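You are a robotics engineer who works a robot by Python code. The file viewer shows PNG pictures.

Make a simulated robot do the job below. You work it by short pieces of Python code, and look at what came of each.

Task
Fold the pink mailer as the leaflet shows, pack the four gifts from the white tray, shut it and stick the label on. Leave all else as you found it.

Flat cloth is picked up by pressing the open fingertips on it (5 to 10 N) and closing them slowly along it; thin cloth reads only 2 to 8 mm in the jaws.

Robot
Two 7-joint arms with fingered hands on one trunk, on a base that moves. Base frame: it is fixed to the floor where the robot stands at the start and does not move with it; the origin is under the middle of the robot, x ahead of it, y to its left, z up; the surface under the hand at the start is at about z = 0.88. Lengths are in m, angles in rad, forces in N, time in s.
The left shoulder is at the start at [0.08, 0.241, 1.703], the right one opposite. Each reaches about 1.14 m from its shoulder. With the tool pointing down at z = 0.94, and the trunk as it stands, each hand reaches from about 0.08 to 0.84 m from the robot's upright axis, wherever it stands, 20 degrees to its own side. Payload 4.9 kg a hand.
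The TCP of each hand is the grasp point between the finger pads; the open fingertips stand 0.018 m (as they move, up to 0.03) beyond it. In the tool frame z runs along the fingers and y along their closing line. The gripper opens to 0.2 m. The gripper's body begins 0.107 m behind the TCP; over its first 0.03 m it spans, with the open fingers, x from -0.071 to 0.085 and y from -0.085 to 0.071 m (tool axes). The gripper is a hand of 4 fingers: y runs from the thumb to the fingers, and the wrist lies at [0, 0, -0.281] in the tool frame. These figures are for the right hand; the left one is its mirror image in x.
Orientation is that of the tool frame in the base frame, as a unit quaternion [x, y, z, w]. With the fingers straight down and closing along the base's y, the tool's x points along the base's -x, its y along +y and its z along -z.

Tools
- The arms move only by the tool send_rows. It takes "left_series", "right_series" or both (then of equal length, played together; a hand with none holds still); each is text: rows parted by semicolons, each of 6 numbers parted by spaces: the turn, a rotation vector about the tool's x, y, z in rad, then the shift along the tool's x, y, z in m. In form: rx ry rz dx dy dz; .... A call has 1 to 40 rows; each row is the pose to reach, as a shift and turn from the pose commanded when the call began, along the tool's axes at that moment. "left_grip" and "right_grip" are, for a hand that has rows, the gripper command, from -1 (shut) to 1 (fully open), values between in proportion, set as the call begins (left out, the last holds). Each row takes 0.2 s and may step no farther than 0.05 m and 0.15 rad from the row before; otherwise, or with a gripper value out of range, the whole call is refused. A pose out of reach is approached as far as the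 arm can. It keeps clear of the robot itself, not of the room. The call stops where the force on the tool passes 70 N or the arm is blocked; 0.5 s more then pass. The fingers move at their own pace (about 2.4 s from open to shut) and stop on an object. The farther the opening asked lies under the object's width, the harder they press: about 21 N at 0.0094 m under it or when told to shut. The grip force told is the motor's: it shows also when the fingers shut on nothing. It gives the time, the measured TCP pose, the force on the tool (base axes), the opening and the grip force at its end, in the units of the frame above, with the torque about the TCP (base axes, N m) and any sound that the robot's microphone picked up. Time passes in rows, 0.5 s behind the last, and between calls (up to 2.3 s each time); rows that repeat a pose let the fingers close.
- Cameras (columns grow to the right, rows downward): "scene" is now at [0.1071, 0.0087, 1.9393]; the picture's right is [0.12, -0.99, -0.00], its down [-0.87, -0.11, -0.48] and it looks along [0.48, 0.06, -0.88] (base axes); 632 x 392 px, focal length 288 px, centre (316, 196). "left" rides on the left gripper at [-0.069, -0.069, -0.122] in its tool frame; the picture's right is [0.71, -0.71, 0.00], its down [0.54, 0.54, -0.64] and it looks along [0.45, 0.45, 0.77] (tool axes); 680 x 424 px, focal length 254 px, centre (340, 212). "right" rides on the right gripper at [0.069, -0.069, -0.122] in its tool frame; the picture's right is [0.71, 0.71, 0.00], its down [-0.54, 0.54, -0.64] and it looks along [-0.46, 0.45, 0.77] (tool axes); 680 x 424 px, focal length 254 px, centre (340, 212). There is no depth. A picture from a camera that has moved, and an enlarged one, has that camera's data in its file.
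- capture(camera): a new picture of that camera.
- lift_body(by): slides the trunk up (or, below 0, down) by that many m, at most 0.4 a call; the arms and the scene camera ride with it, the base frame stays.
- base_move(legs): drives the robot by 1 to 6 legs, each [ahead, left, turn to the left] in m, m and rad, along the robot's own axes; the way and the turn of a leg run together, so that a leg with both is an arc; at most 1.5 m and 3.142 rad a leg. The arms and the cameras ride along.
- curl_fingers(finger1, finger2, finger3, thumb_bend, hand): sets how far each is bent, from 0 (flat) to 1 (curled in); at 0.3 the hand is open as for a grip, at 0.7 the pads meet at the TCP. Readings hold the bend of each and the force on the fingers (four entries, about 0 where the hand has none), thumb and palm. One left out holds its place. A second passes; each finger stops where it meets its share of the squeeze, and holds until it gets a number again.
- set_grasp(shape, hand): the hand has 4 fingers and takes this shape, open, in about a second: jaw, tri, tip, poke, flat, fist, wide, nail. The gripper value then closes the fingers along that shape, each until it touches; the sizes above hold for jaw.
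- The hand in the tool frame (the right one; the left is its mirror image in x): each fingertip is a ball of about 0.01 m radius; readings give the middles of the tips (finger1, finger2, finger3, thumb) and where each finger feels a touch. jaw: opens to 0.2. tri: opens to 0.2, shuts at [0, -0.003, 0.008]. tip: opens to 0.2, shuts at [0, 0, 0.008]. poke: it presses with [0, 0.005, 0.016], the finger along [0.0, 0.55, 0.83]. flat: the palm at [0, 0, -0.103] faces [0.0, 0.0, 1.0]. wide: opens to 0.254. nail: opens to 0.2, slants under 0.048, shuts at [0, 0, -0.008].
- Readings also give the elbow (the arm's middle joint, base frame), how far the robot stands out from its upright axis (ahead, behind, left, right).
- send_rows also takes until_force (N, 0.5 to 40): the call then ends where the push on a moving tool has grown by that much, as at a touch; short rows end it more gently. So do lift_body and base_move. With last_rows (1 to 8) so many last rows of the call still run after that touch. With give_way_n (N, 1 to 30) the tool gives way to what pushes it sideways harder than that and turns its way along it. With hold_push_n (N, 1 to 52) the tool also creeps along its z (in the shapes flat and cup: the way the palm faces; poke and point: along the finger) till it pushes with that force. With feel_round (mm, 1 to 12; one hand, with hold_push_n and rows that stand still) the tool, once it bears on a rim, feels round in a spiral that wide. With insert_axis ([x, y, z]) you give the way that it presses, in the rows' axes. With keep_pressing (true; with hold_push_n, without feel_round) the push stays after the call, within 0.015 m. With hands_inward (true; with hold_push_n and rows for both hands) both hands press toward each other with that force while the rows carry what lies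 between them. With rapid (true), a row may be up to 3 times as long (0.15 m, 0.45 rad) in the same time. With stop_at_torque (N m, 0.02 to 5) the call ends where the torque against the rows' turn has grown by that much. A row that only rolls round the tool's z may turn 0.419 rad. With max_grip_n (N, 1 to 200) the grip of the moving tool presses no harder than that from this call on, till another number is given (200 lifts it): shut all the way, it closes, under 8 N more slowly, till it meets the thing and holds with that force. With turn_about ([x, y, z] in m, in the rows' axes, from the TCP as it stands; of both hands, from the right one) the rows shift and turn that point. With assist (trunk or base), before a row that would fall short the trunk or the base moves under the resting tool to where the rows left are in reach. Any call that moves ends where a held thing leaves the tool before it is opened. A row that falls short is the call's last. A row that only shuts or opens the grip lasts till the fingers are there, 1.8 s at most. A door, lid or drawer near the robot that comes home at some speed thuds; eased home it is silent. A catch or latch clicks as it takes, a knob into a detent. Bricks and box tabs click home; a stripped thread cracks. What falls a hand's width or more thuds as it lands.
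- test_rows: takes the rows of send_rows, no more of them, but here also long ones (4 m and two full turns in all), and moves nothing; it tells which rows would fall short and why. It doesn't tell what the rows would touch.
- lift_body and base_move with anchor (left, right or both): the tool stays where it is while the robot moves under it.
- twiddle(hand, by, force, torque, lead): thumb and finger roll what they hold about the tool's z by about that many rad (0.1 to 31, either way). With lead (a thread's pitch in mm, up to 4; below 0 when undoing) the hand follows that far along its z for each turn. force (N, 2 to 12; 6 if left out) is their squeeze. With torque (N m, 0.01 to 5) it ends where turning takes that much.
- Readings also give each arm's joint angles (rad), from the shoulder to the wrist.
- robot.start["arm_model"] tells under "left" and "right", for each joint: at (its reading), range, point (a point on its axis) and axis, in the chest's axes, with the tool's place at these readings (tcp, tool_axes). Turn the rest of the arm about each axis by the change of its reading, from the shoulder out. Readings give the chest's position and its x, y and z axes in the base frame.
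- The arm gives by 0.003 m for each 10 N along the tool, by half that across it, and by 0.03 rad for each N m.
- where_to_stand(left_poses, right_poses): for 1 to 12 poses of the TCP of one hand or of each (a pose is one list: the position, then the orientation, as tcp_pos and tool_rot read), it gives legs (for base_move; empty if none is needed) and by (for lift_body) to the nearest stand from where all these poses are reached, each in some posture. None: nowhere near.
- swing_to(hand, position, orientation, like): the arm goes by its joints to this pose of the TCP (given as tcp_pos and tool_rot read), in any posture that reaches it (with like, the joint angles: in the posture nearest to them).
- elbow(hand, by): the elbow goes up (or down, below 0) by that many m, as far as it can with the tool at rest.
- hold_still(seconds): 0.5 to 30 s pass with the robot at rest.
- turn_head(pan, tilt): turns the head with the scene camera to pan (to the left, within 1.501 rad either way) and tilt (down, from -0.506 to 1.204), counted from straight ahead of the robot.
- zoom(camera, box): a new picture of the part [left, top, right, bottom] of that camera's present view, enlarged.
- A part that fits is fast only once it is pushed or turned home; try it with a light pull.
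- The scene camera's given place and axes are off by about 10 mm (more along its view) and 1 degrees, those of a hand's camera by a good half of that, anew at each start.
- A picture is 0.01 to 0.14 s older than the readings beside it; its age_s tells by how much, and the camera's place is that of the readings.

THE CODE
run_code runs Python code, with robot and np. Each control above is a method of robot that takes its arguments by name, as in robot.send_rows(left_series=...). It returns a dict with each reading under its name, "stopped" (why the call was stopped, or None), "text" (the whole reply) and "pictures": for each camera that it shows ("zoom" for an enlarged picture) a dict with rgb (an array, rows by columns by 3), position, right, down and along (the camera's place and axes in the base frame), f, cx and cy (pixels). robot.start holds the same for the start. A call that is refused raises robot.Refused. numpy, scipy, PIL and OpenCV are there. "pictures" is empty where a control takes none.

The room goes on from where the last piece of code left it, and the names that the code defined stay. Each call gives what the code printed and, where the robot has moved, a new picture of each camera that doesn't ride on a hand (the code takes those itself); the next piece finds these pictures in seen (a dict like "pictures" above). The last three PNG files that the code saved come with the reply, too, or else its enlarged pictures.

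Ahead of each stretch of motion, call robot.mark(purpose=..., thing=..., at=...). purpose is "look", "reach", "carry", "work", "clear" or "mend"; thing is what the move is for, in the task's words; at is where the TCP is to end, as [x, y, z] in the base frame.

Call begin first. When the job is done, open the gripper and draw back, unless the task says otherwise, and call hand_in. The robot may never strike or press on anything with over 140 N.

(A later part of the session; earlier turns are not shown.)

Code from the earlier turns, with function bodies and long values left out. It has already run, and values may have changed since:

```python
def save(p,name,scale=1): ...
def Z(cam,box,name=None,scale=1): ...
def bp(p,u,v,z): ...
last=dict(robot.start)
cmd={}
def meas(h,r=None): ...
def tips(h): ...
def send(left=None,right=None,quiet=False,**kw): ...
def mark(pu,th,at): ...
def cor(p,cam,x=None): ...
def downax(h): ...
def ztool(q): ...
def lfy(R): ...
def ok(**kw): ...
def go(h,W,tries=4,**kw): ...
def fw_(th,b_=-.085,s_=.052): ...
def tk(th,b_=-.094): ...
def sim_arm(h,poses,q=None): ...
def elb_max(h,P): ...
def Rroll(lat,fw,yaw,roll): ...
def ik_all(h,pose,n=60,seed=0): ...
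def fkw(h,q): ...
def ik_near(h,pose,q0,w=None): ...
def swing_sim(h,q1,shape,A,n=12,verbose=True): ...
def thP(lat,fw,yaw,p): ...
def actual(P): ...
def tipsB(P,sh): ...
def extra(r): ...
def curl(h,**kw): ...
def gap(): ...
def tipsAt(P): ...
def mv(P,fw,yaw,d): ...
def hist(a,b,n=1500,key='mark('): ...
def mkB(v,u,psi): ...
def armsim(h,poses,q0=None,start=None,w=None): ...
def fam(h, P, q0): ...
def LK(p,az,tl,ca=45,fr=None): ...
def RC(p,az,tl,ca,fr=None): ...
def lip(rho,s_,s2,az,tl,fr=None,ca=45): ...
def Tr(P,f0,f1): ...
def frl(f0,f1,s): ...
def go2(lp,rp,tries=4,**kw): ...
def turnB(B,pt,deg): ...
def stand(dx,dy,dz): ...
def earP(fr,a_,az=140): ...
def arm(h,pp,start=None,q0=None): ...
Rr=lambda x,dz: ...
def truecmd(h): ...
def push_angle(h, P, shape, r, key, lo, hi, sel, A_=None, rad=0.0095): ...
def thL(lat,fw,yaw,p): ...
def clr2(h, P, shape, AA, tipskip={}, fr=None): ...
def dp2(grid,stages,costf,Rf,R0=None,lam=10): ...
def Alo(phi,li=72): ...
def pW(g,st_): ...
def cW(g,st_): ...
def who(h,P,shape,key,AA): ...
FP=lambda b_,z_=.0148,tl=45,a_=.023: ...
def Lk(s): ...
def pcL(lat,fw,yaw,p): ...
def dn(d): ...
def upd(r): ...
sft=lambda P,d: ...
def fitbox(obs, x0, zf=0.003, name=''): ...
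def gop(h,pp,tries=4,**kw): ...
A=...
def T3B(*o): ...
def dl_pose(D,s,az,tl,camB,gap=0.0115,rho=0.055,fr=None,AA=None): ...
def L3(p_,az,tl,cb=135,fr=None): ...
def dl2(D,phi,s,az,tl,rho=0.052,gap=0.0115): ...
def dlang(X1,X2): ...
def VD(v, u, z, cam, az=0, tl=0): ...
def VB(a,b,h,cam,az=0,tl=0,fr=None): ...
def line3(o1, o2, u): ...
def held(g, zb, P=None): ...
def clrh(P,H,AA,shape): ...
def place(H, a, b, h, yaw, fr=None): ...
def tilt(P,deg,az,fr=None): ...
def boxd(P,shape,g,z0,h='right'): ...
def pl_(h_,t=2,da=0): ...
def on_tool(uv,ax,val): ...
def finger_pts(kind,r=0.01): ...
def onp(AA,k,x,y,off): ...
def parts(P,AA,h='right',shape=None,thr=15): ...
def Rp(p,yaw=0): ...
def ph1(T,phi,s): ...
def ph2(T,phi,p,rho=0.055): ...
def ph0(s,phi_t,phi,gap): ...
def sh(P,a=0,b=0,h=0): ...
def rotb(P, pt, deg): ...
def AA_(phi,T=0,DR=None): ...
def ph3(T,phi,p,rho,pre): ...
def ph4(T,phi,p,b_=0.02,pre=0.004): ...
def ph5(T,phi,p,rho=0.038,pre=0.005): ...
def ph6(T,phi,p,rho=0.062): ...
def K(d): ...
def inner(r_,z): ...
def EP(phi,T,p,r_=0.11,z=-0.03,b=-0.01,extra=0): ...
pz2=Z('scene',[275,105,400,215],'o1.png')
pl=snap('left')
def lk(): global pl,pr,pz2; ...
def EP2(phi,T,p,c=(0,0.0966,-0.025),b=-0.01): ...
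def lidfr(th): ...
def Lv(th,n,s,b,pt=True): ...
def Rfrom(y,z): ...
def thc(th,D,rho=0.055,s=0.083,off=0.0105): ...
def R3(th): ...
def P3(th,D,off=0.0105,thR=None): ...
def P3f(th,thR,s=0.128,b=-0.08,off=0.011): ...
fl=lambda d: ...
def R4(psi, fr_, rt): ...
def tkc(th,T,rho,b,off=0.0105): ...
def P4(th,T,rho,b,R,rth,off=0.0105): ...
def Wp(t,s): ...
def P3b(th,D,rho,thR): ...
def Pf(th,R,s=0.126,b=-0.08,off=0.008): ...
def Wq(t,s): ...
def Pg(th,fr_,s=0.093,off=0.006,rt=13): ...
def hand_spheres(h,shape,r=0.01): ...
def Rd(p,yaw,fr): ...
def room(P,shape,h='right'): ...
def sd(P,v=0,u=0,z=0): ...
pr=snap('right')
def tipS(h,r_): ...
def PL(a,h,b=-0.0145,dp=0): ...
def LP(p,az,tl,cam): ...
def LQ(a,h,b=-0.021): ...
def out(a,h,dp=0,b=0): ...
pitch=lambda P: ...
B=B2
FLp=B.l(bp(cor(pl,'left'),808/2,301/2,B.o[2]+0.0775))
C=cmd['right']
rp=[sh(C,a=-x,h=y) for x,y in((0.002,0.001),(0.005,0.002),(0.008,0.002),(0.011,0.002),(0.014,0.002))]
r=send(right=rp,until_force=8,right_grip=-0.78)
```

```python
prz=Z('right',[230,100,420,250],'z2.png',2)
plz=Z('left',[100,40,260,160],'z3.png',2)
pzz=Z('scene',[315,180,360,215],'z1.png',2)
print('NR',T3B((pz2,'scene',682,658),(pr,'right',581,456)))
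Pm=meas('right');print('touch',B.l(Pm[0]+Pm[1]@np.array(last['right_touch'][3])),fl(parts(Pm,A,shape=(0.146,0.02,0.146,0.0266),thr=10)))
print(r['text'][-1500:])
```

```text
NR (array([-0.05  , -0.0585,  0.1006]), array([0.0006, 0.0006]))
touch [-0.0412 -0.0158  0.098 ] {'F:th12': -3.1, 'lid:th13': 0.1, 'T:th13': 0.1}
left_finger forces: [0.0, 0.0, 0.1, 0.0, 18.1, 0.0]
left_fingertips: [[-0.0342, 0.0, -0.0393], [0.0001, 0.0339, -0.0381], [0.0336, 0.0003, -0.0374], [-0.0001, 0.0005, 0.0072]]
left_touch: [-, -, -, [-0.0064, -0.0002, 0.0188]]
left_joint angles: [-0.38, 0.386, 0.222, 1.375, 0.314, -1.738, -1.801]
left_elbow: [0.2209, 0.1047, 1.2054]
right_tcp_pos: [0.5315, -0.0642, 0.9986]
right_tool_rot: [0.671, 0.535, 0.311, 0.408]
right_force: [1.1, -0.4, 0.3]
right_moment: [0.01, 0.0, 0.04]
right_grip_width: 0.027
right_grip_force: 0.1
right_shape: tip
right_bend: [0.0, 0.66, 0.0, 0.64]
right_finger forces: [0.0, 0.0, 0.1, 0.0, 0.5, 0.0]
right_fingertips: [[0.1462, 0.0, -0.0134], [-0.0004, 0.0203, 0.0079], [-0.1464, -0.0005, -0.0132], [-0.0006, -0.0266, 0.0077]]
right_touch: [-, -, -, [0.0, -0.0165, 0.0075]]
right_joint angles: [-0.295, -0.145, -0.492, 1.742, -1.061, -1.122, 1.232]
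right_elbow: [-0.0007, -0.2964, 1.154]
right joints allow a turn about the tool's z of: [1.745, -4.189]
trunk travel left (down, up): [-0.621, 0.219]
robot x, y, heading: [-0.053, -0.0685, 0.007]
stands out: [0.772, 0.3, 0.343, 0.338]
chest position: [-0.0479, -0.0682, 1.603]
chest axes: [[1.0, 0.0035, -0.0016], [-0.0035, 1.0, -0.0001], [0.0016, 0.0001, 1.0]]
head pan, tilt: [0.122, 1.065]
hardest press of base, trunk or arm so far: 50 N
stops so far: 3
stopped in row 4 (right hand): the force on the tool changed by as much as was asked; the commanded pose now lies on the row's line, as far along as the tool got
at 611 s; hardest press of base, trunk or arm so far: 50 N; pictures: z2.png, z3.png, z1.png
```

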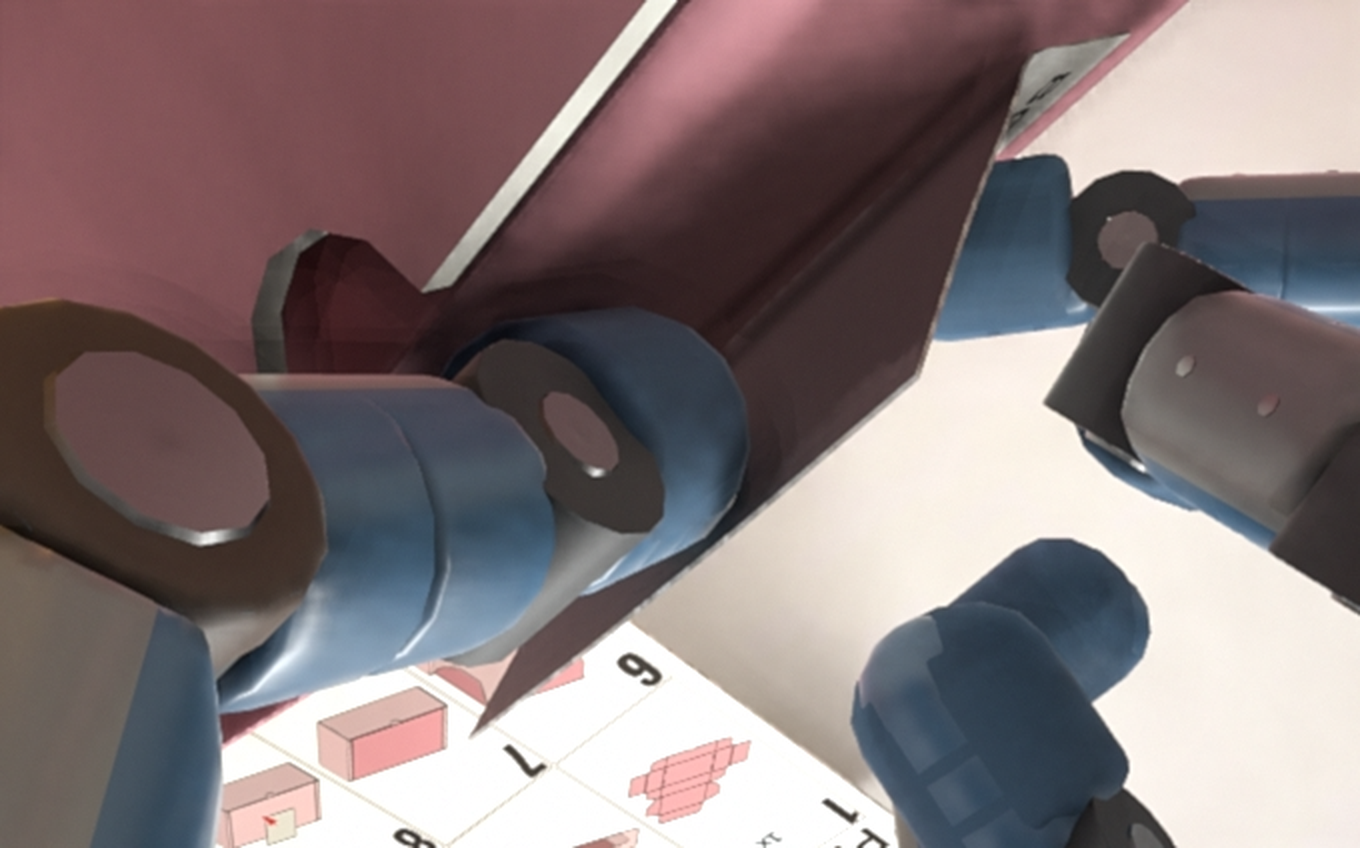

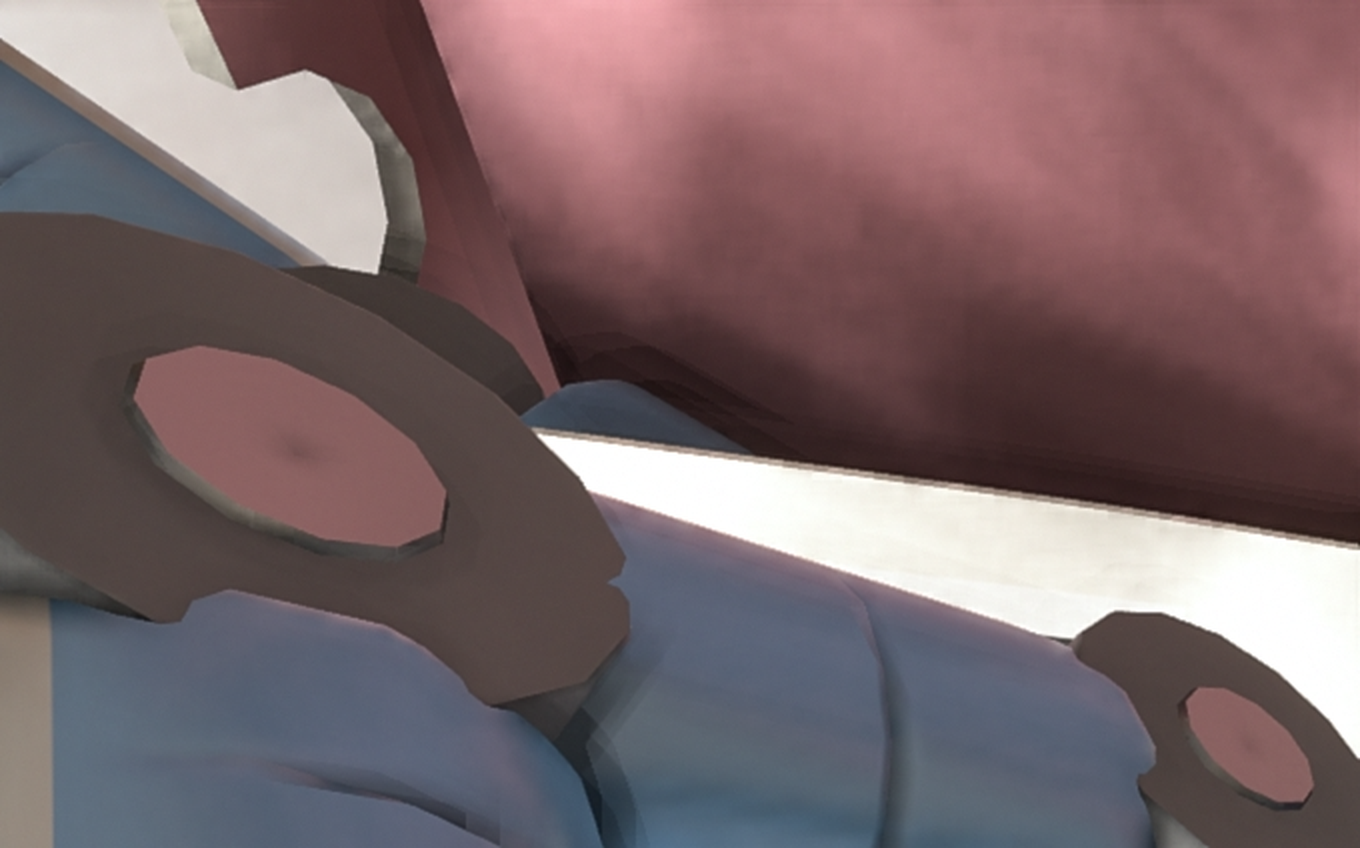

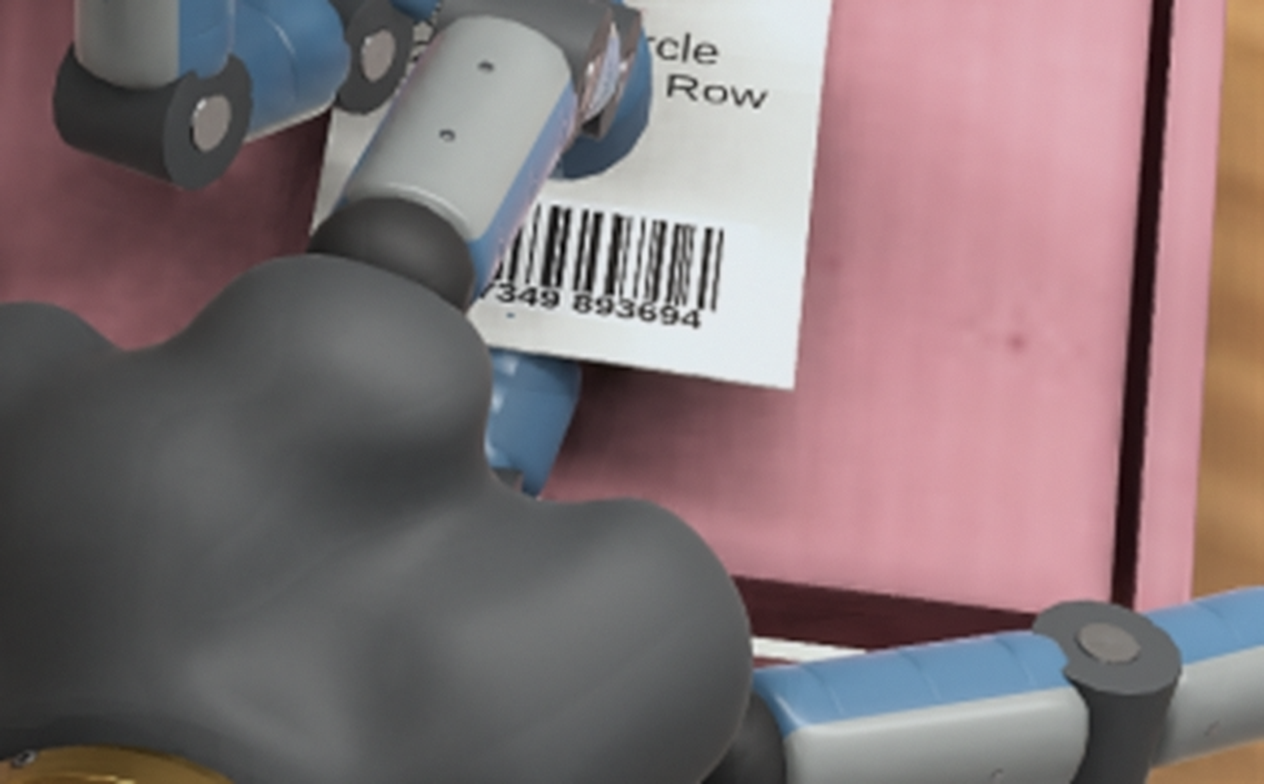

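```python
cmd['right']=truecmd('right');C=cmd['right']
rp=[sh(C,a=-x,h=y) for x,y in((0.0,0.004),(0.002,0.007),(0.005,0.0085),(0.009,0.009),(0.013,0.009),(0.017,0.009))]
print(ok(right=rp),[fl(parts(P,A,shape=(0.146,0.02,0.146,0.0266),thr=8)) for P in rp])
r=send(right=rp,until_force=11)
print(last['right_fingertips'],last['right_touch'],B.l(tips('right'))[[1,3]],last['left_force'],B.l(tips('left'))[3])
lk()
save(pz2,'o1.png',2);save(pr,'o2.png',2);save(pl,'o3.png',2)
```

```text
every row is in reach [{'F:th12': 0.8, 'lid:th13': 3.9, 'T:th13': 3.9}, {'F:th12': 4.2, 'lid:th13': 7.4, 'T:th13': 7.4}, {'F:th13': 5.6}, {'F:th13': 6.1}, {'F:th13': 6.9}, {'F:th15': 7.8}]
t 612.7 stopped: stopped in row 6 (right hand): the force on the tool changed by as much as was asked; the commanded pose now lies on the row's line, as far along as the tool got
  | right joints allow a turn about the tool's z of: [1.745, -4.189]
  | hardest press of base, trunk or arm so far: 50 N
  | stops so far: 3
  | stopped in row 6 (right hand): the force on the tool changed by as much as was asked; the commanded pose now lies on the row's line, as far along as the tool got
  right tcp [0.5271, -0.0645, 1.0072] F [1.5, -1.1, -1.1] M [-0.03, -0.05, 0.02] w 0.0266 ff [0.0, 0.0, 0.1, 0.0, 0.4, 0.0] q [-0.297, -0.154, -0.494, 1.768, -1.061, -1.134, 1.215] elb [-0.0069, -0.2987, 1.1552] dcmd [0. 0. 0.]
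[[0.1462, 0.0, -0.0134], [-0.0004, 0.0203, 0.0079], [-0.1464, -0.0005, -0.0132], [0.0005, -0.0219, 0.007]] [None, None, None, [0.0012, -0.0125, 0.007]] [[-0.0282 -0.0199  0.1388]
 [-0.0484 -0.0151  0.1021]] [-5.0, 2.0, 17.7] [ 0.0433 -0.0212  0.0884]
at 613 s; hardest press of base, trunk or arm so far: 50 N; pictures: scene, o1.png, o2.png, o3.png
```

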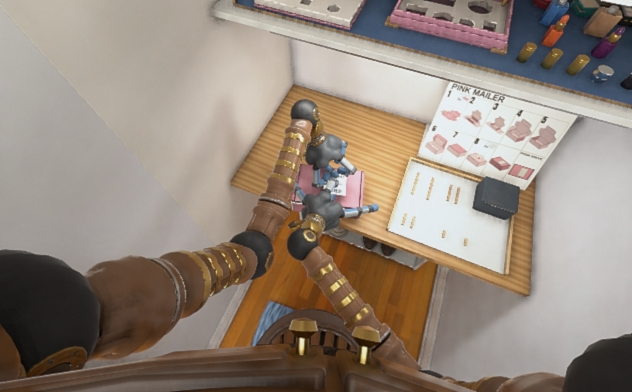

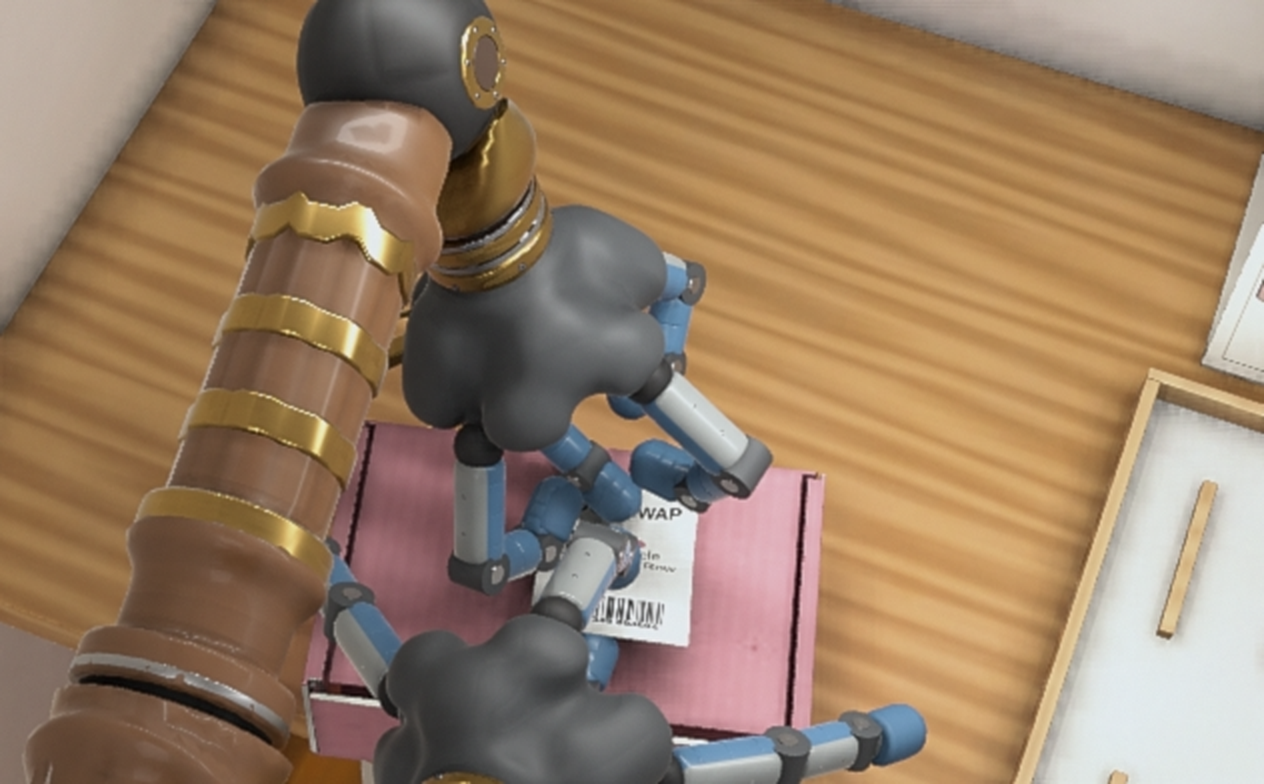

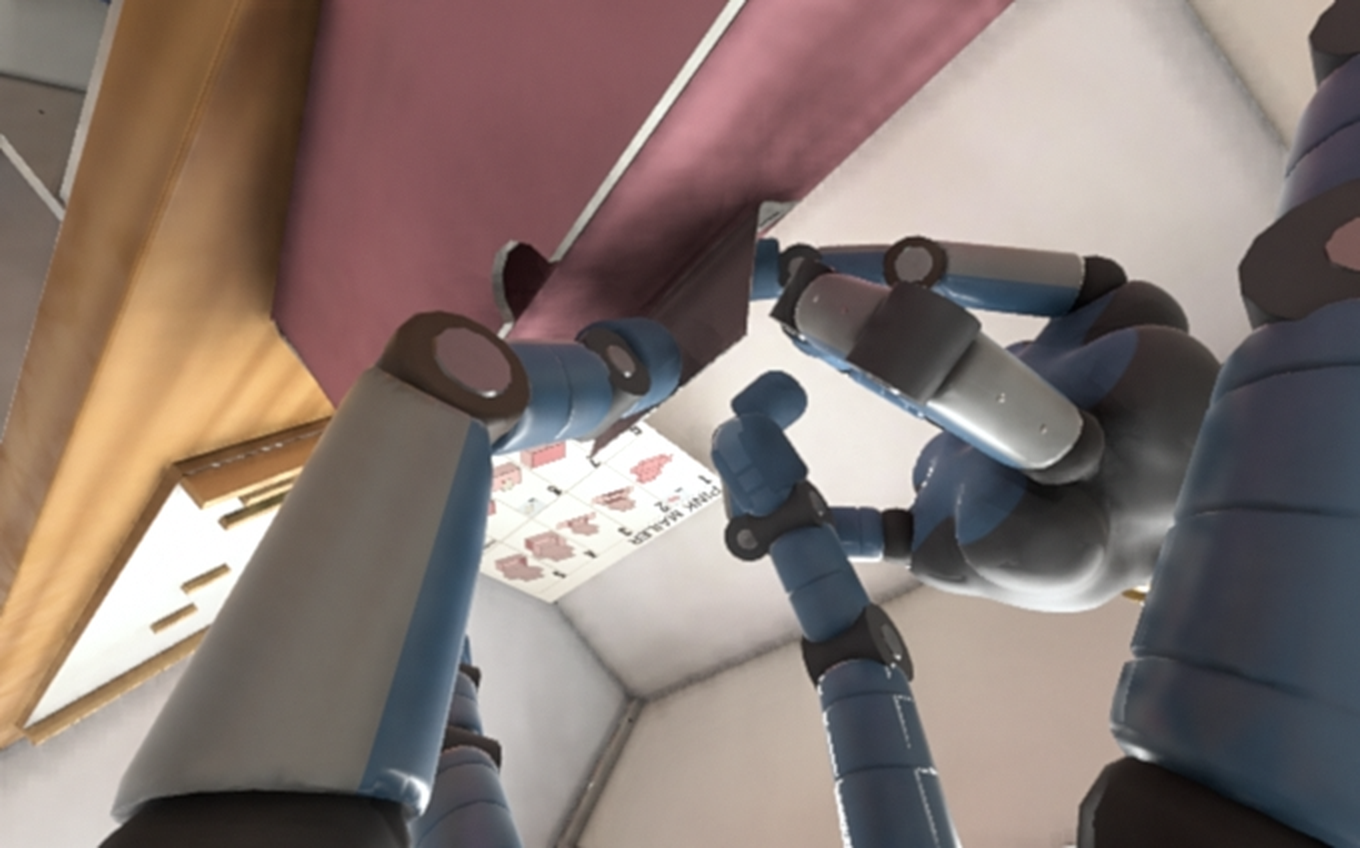

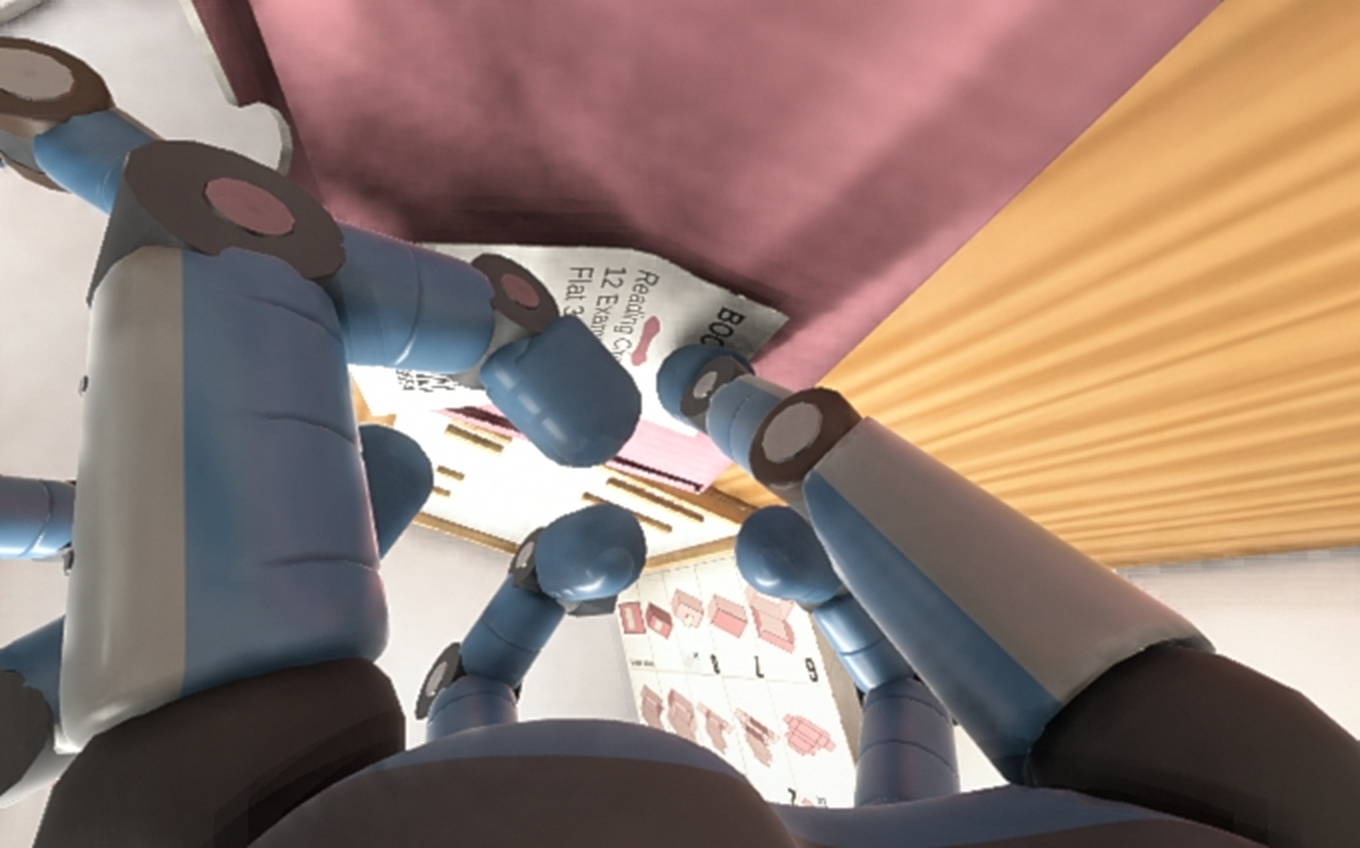

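```python
prz=Z('right',[230,90,420,240],'z2.png',2)
plz=Z('left',[150,100,420,240],'z3.png',2)
pzz=Z('scene',[315,180,360,215],'z1.png',2)
NR=T3B((pz2,'scene',688,646),(pr,'right',590,458),(pl,'left',394,414));print('NR',NR)
Pm=meas('right');tc=B.l(Pm[0]+Pm[1]@np.array(last['right_touch'][3]));print('touch',tc,np.hypot(*(tc-NR[0])[[0,2]]))
print('FL',B.l(bp(cor(pl,'left'),787/2,320/2,B.o[2]+0.0775)))
```

```text
NR (array([-0.0477, -0.0619,  0.1101]), array([0.0015, 0.0017, 0.0019]))
touch [-0.0439 -0.0153  0.1104] 0.0038392647713568363
FL [0.0579 0.0097 0.0775]
at 613 s; hardest press of base, trunk or arm so far: 50 N; pictures: z2.png, z3.png, z1.png
```

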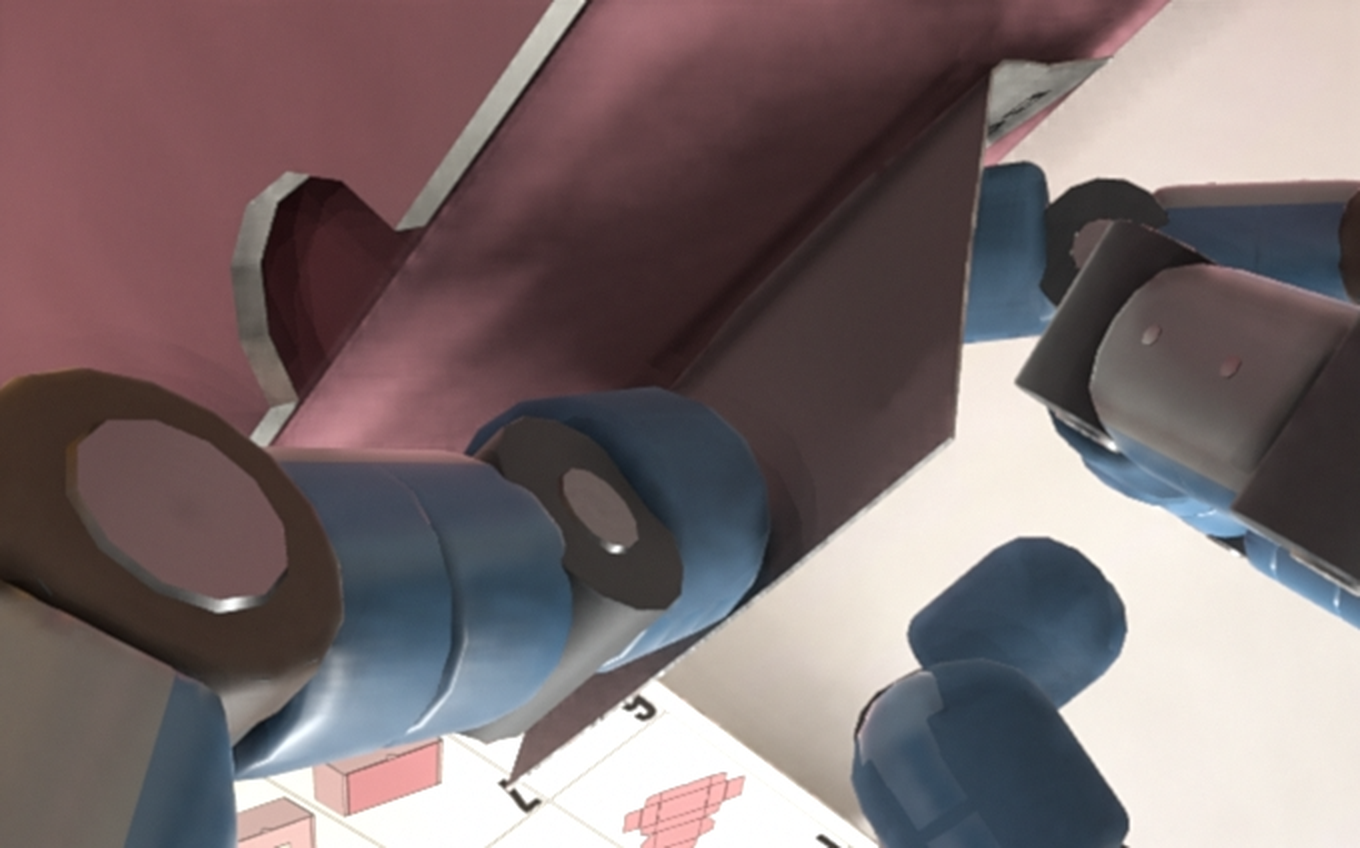

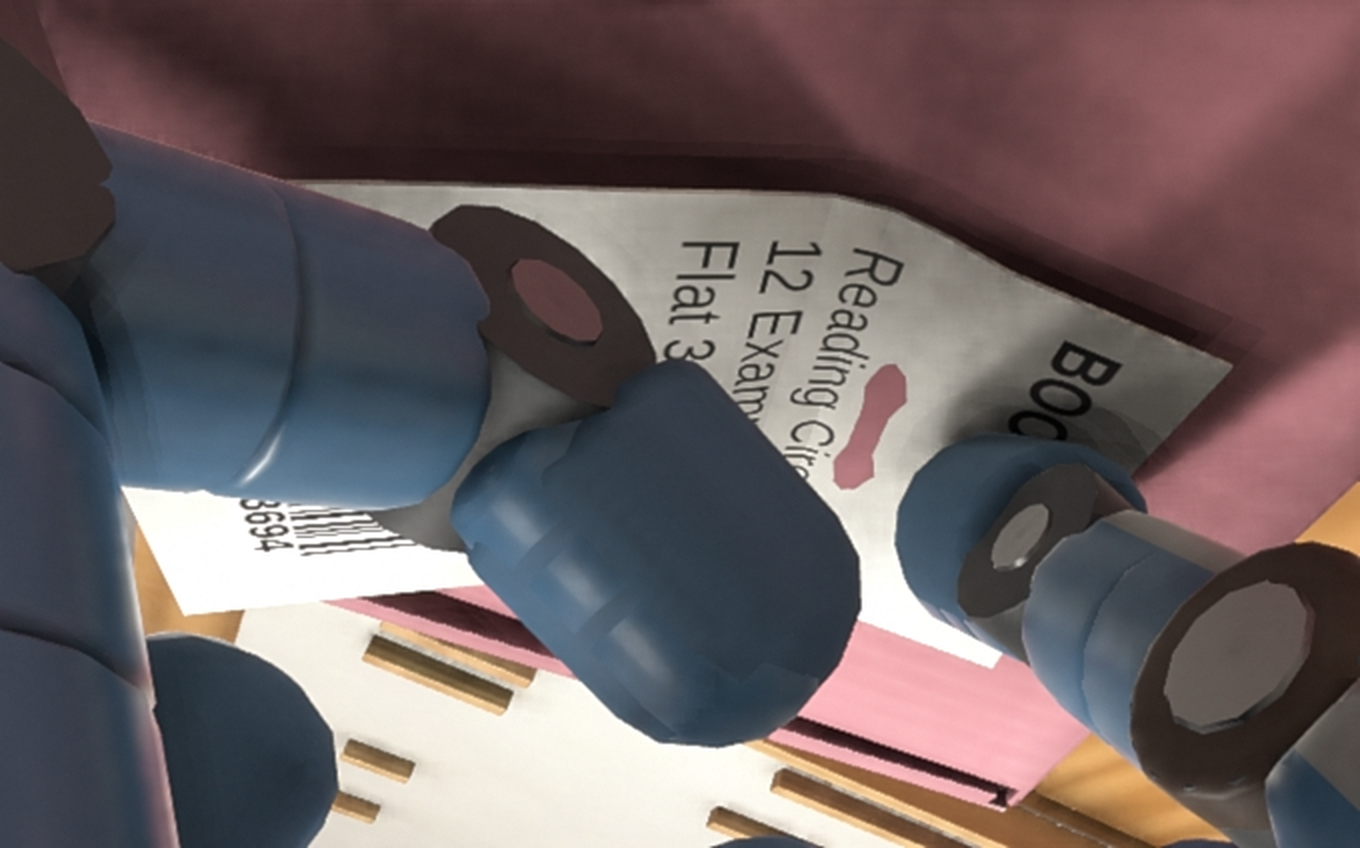

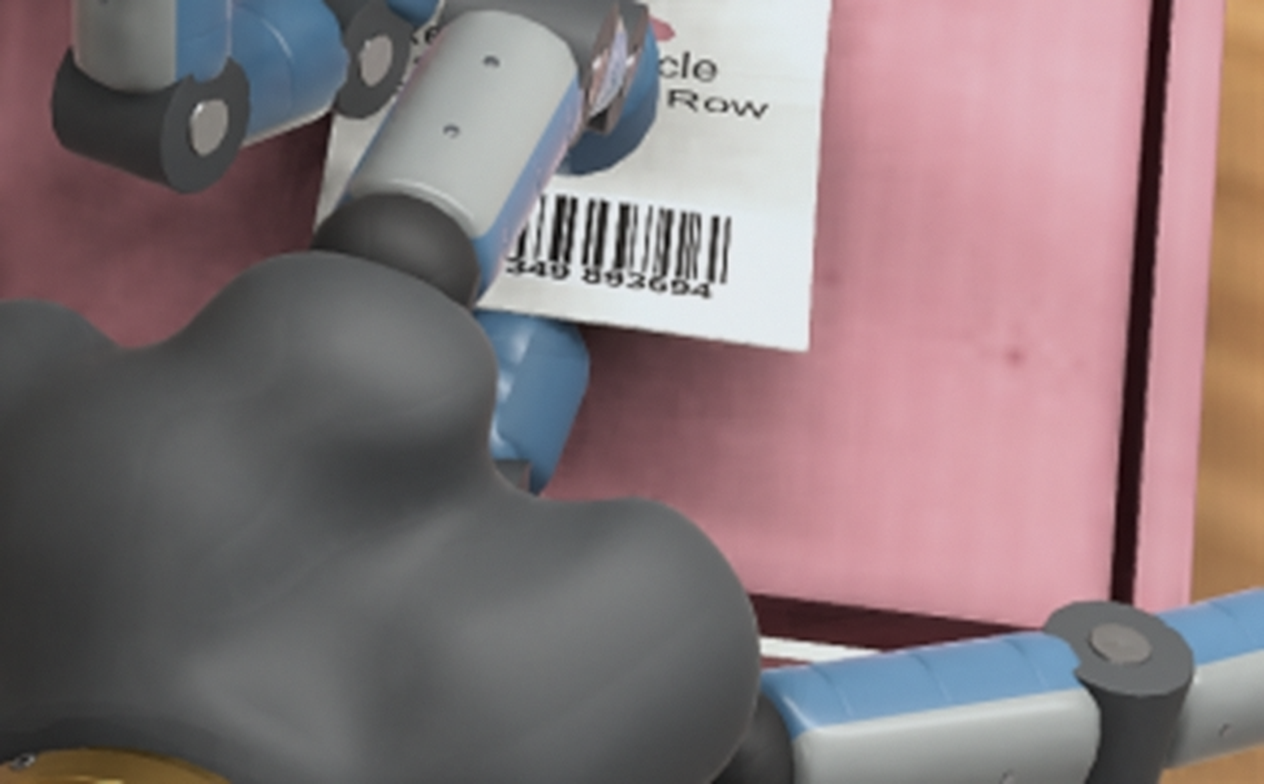

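```python
lk()
print(last.get('text') if isinstance(last,dict) else last)
```

```text
time: 612.7
left_tcp_pos: [0.6157, -0.0664, 0.9774]
left_tool_rot: [0.956, -0.222, 0.011, 0.194]
left_force: [-5.0, 2.0, 17.7]
left_still pressing with: 18
left_moment: [-0.12, 0.18, -0.04]
left_grip_width: 0.0
left_grip_force: 0.1
left_shape: poke
left_bend: [0.75, 0.75, 0.75, 0.83]
left_finger forces: [0.1, 0.0, 0.0, 0.1, 18.4, 0.0]
left_fingertips: [[-0.0342, 0.0, -0.0393], [0.0001, 0.0339, -0.0381], [0.0336, 0.0003, -0.0374], [0.0, 0.0013, 0.0075]]
left_touch: [-, -, -, [-0.0068, 0.001, 0.0184]]
left_joint angles: [-0.38, 0.386, 0.222, 1.375, 0.314, -1.74, -1.803]
left_elbow: [0.2209, 0.1047, 1.2054]
right_tcp_pos: [0.5271, -0.0645, 1.0072]
right_tool_rot: [0.671, 0.535, 0.31, 0.409]
right_force: [1.5, -1.1, -1.1]
right_moment: [-0.03, -0.05, 0.02]
right_grip_width: 0.0266
right_grip_force: 0.1
right_shape: tip
right_bend: [0.0, 0.66, 0.0, 0.64]
right_finger forces: [0.0, 0.0, 0.1, 0.0, 0.4, 0.0]
right_fingertips: [[0.1462, 0.0, -0.0134], [-0.0004, 0.0203, 0.0079], [-0.1464, -0.0005, -0.0132], [0.0005, -0.0219, 0.007]]
right_touch: [-, -, -, [0.0012, -0.0125, 0.007]]
right_joint angles: [-0.297, -0.154, -0.494, 1.768, -1.061, -1.134, 1.215]
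right_elbow: [-0.0069, -0.2987, 1.1552]
right joints allow a turn about the tool's z of: [1.745, -4.189]
trunk travel left (down, up): [-0.621, 0.219]
robot x, y, heading: [-0.0532, -0.0685, 0.007]
stands out: [0.771, 0.3, 0.343, 0.338]
chest position: [-0.0482, -0.0683, 1.603]
chest axes: [[1.0, 0.0035, -0.0014], [-0.0035, 1.0, -0.0001], [0.0014, 0.0001, 1.0]]
head pan, tilt: [0.122, 1.065]
hardest press of base, trunk or arm so far: 50 N
stops so far: 3
stopped in row 6 (right hand): the force on the tool changed by as much as was asked; the commanded pose now lies on the row's line, as far along as the tool got
at 613 s; hardest press of base, trunk or arm so far: 50 N; pictures: 1204_zoom.png
```

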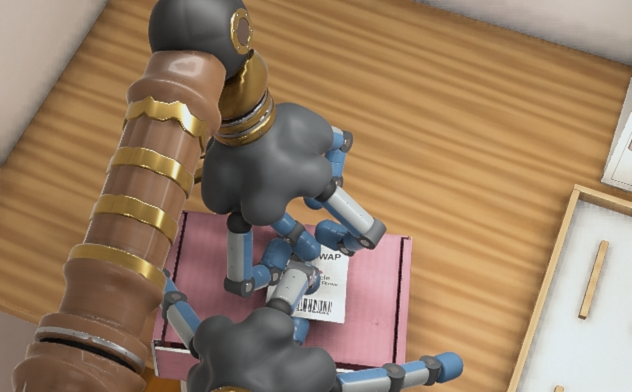

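```python
save(pr,'r.png') if False else None
from PIL import Image
Image.fromarray(pr['rgb']).resize((1360,848),Image.LANCZOS).save('r.png')
Image.fromarray(pl['rgb']).resize((1360,848),Image.LANCZOS).save('l.png')
for h in ('left','right'):
    print(h,np.round([B.l(x) if hasattr(B,'l') else x for x in tips(h)],4))
print([x for x in dir(B) if not x.startswith('_')])
```

```text
left [[ 0.0158  0.0116  0.1276]
 [ 0.0325 -0.0311  0.1425]
 [ 0.0769 -0.0173  0.1332]
 [ 0.0433 -0.0212  0.0884]]
right [[-0.0225  0.1291  0.1279]
 [-0.0282 -0.0199  0.1388]
 [-0.0891 -0.1558  0.1337]
 [-0.0484 -0.0151  0.1021]]
['R', 'l', 'o', 'pose', 'w', 'yaw']
at 613 s; hardest press of base, trunk or arm so far: 50 N; pictures: r.png, l.png
```

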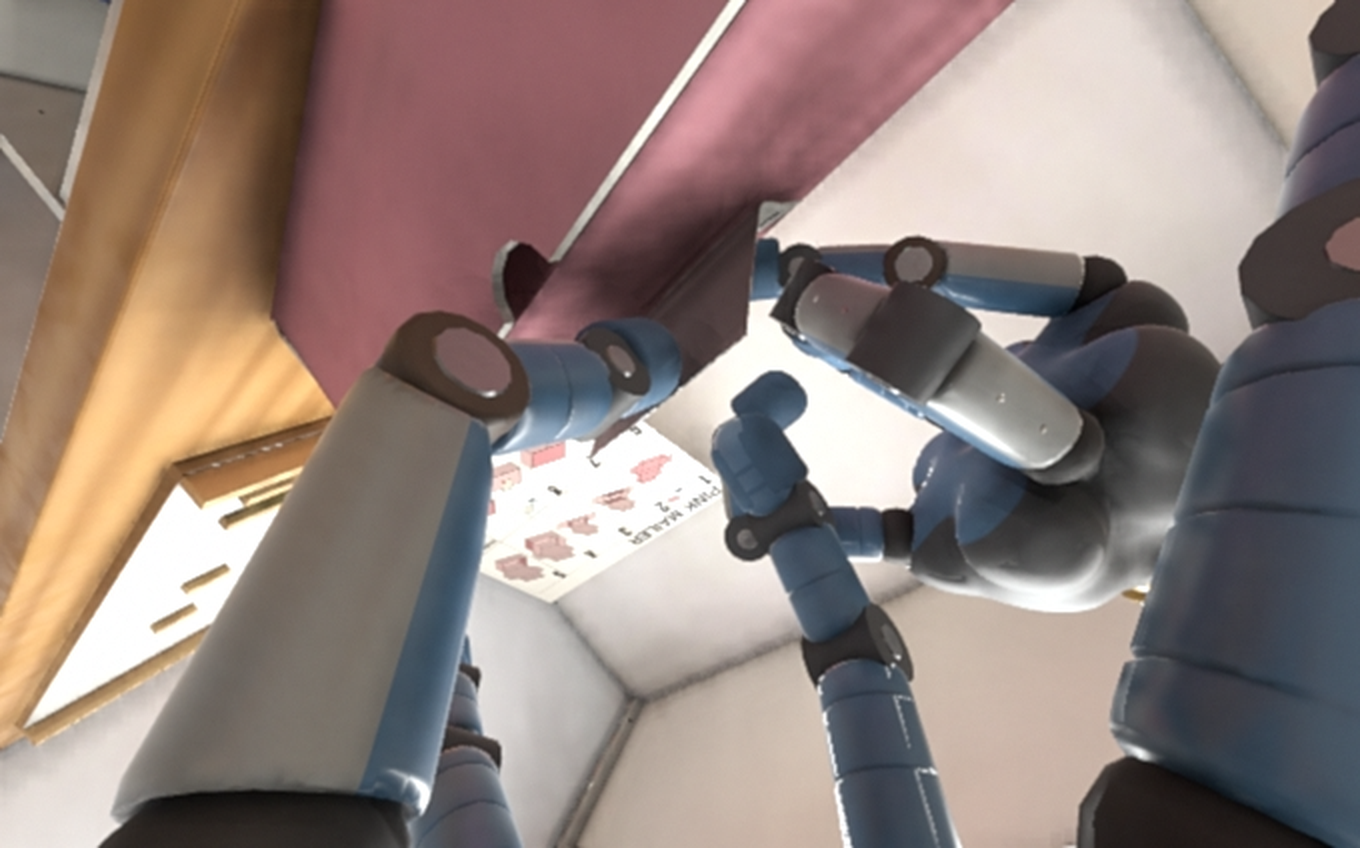

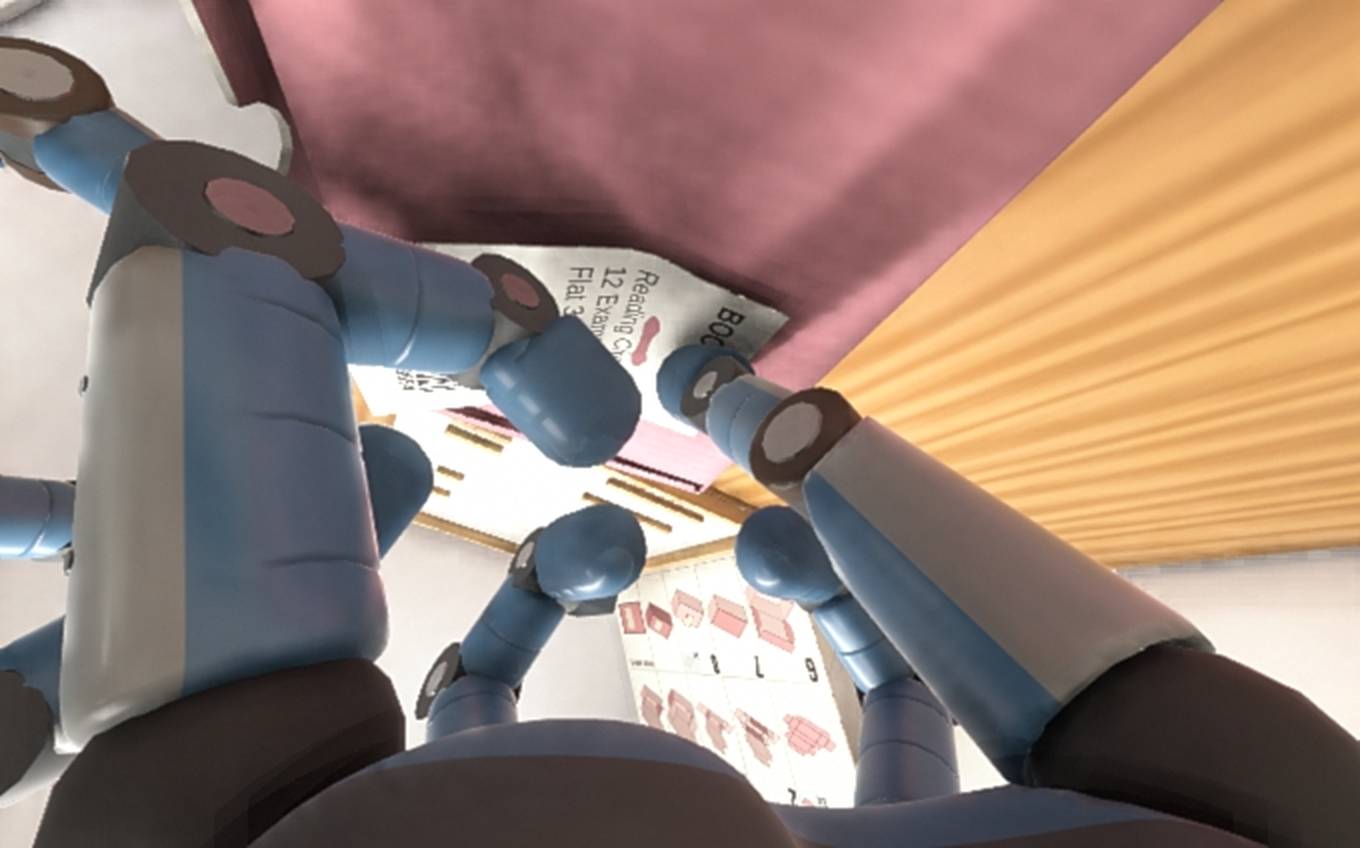

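```python
cmd['right']=truecmd('right')
P0=cmd['right']
pp=[sh(P0,a=-0.0015*i,h=-0.0003*i) for i in range(1,15)]
print(ok(right=pp))
mark('clear','label',pp[-1][0])
r=send(right=pp,until_force=11)
print(r['stopped'],r['right_force'],r['right_finger forces'],r['right_touch'],r['left_force'])
for h in ('left','right'):print(h,np.round([B.l(x) for x in tips(h)],4))
lk()
Image.fromarray(pr['rgb']).resize((1360,848),Image.LANCZOS).save('r.png')
Image.fromarray(pl['rgb']).resize((1360,848),Image.LANCZOS).save('l.png')
save(pz2,'z.png',2)
```

```text
every row is in reach
t 616.0 stopped: None
  | right joints allow a turn about the tool's z of: [1.745, -4.189]
  | hardest press of base, trunk or arm so far: 50 N
  | stops so far: 3
  right tcp [0.506, -0.062, 1.0035] F [0.4, -0.4, 0.6] M [0.01, 0.0, 0.03] w 0.0221 ff [0.0, 0.1, 0.0, 0.0, 0.0, 0.0] q [-0.307, -0.183, -0.506, 1.785, -1.079, -1.15, 1.23] elb [-0.0186, -0.3032, 1.1577] dcmd [-1.   1.   0.4]
Traceback (most recent call last):
  File "code373", line 7, in <module>
    print(r['stopped'],r['right_force'],r['right_finger forces'],r['right_touch'],r['left_force'])
                                                                 ~^^^^^^^^^^^^^^^
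KeyError: 'right_touch'
at 616 s; hardest press of base, trunk or arm so far: 50 N; pictures: scene
```

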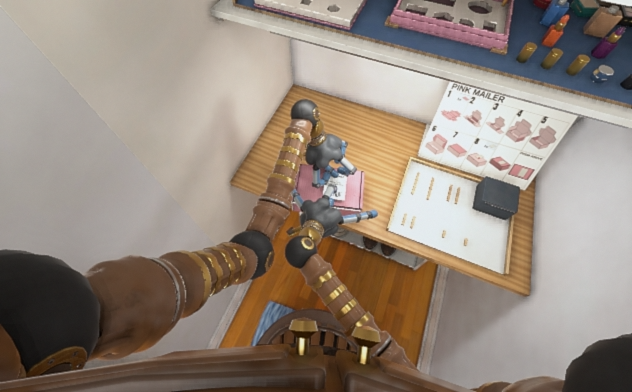

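```python
print(last['left_force'],last['left_finger forces'])
for h in ('left','right'):print(h,np.round([B.l(x) for x in tips(h)],4))
lk()
Image.fromarray(pr['rgb']).resize((1360,848),Image.LANCZOS).save('r.png')
Image.fromarray(pl['rgb']).resize((1360,848),Image.LANCZOS).save('l.png')
save(pz2,'z.png',2)
```

```text
[-3.6, 0.0, 16.6] [0.0, 0.0, 0.0, 0.0, 17.0, 0.0]
left [[ 0.0153  0.0109  0.1272]
 [ 0.0319 -0.0318  0.1423]
 [ 0.0764 -0.018   0.1331]
 [ 0.0438 -0.0217  0.0888]]
right [[-0.0438  0.1314  0.1245]
 [-0.0492 -0.0176  0.135 ]
 [-0.11   -0.1536  0.1298]
 [-0.0689 -0.0132  0.0979]]
at 616 s; hardest press of base, trunk or arm so far: 50 N; pictures: r.png, l.png, z.png
```

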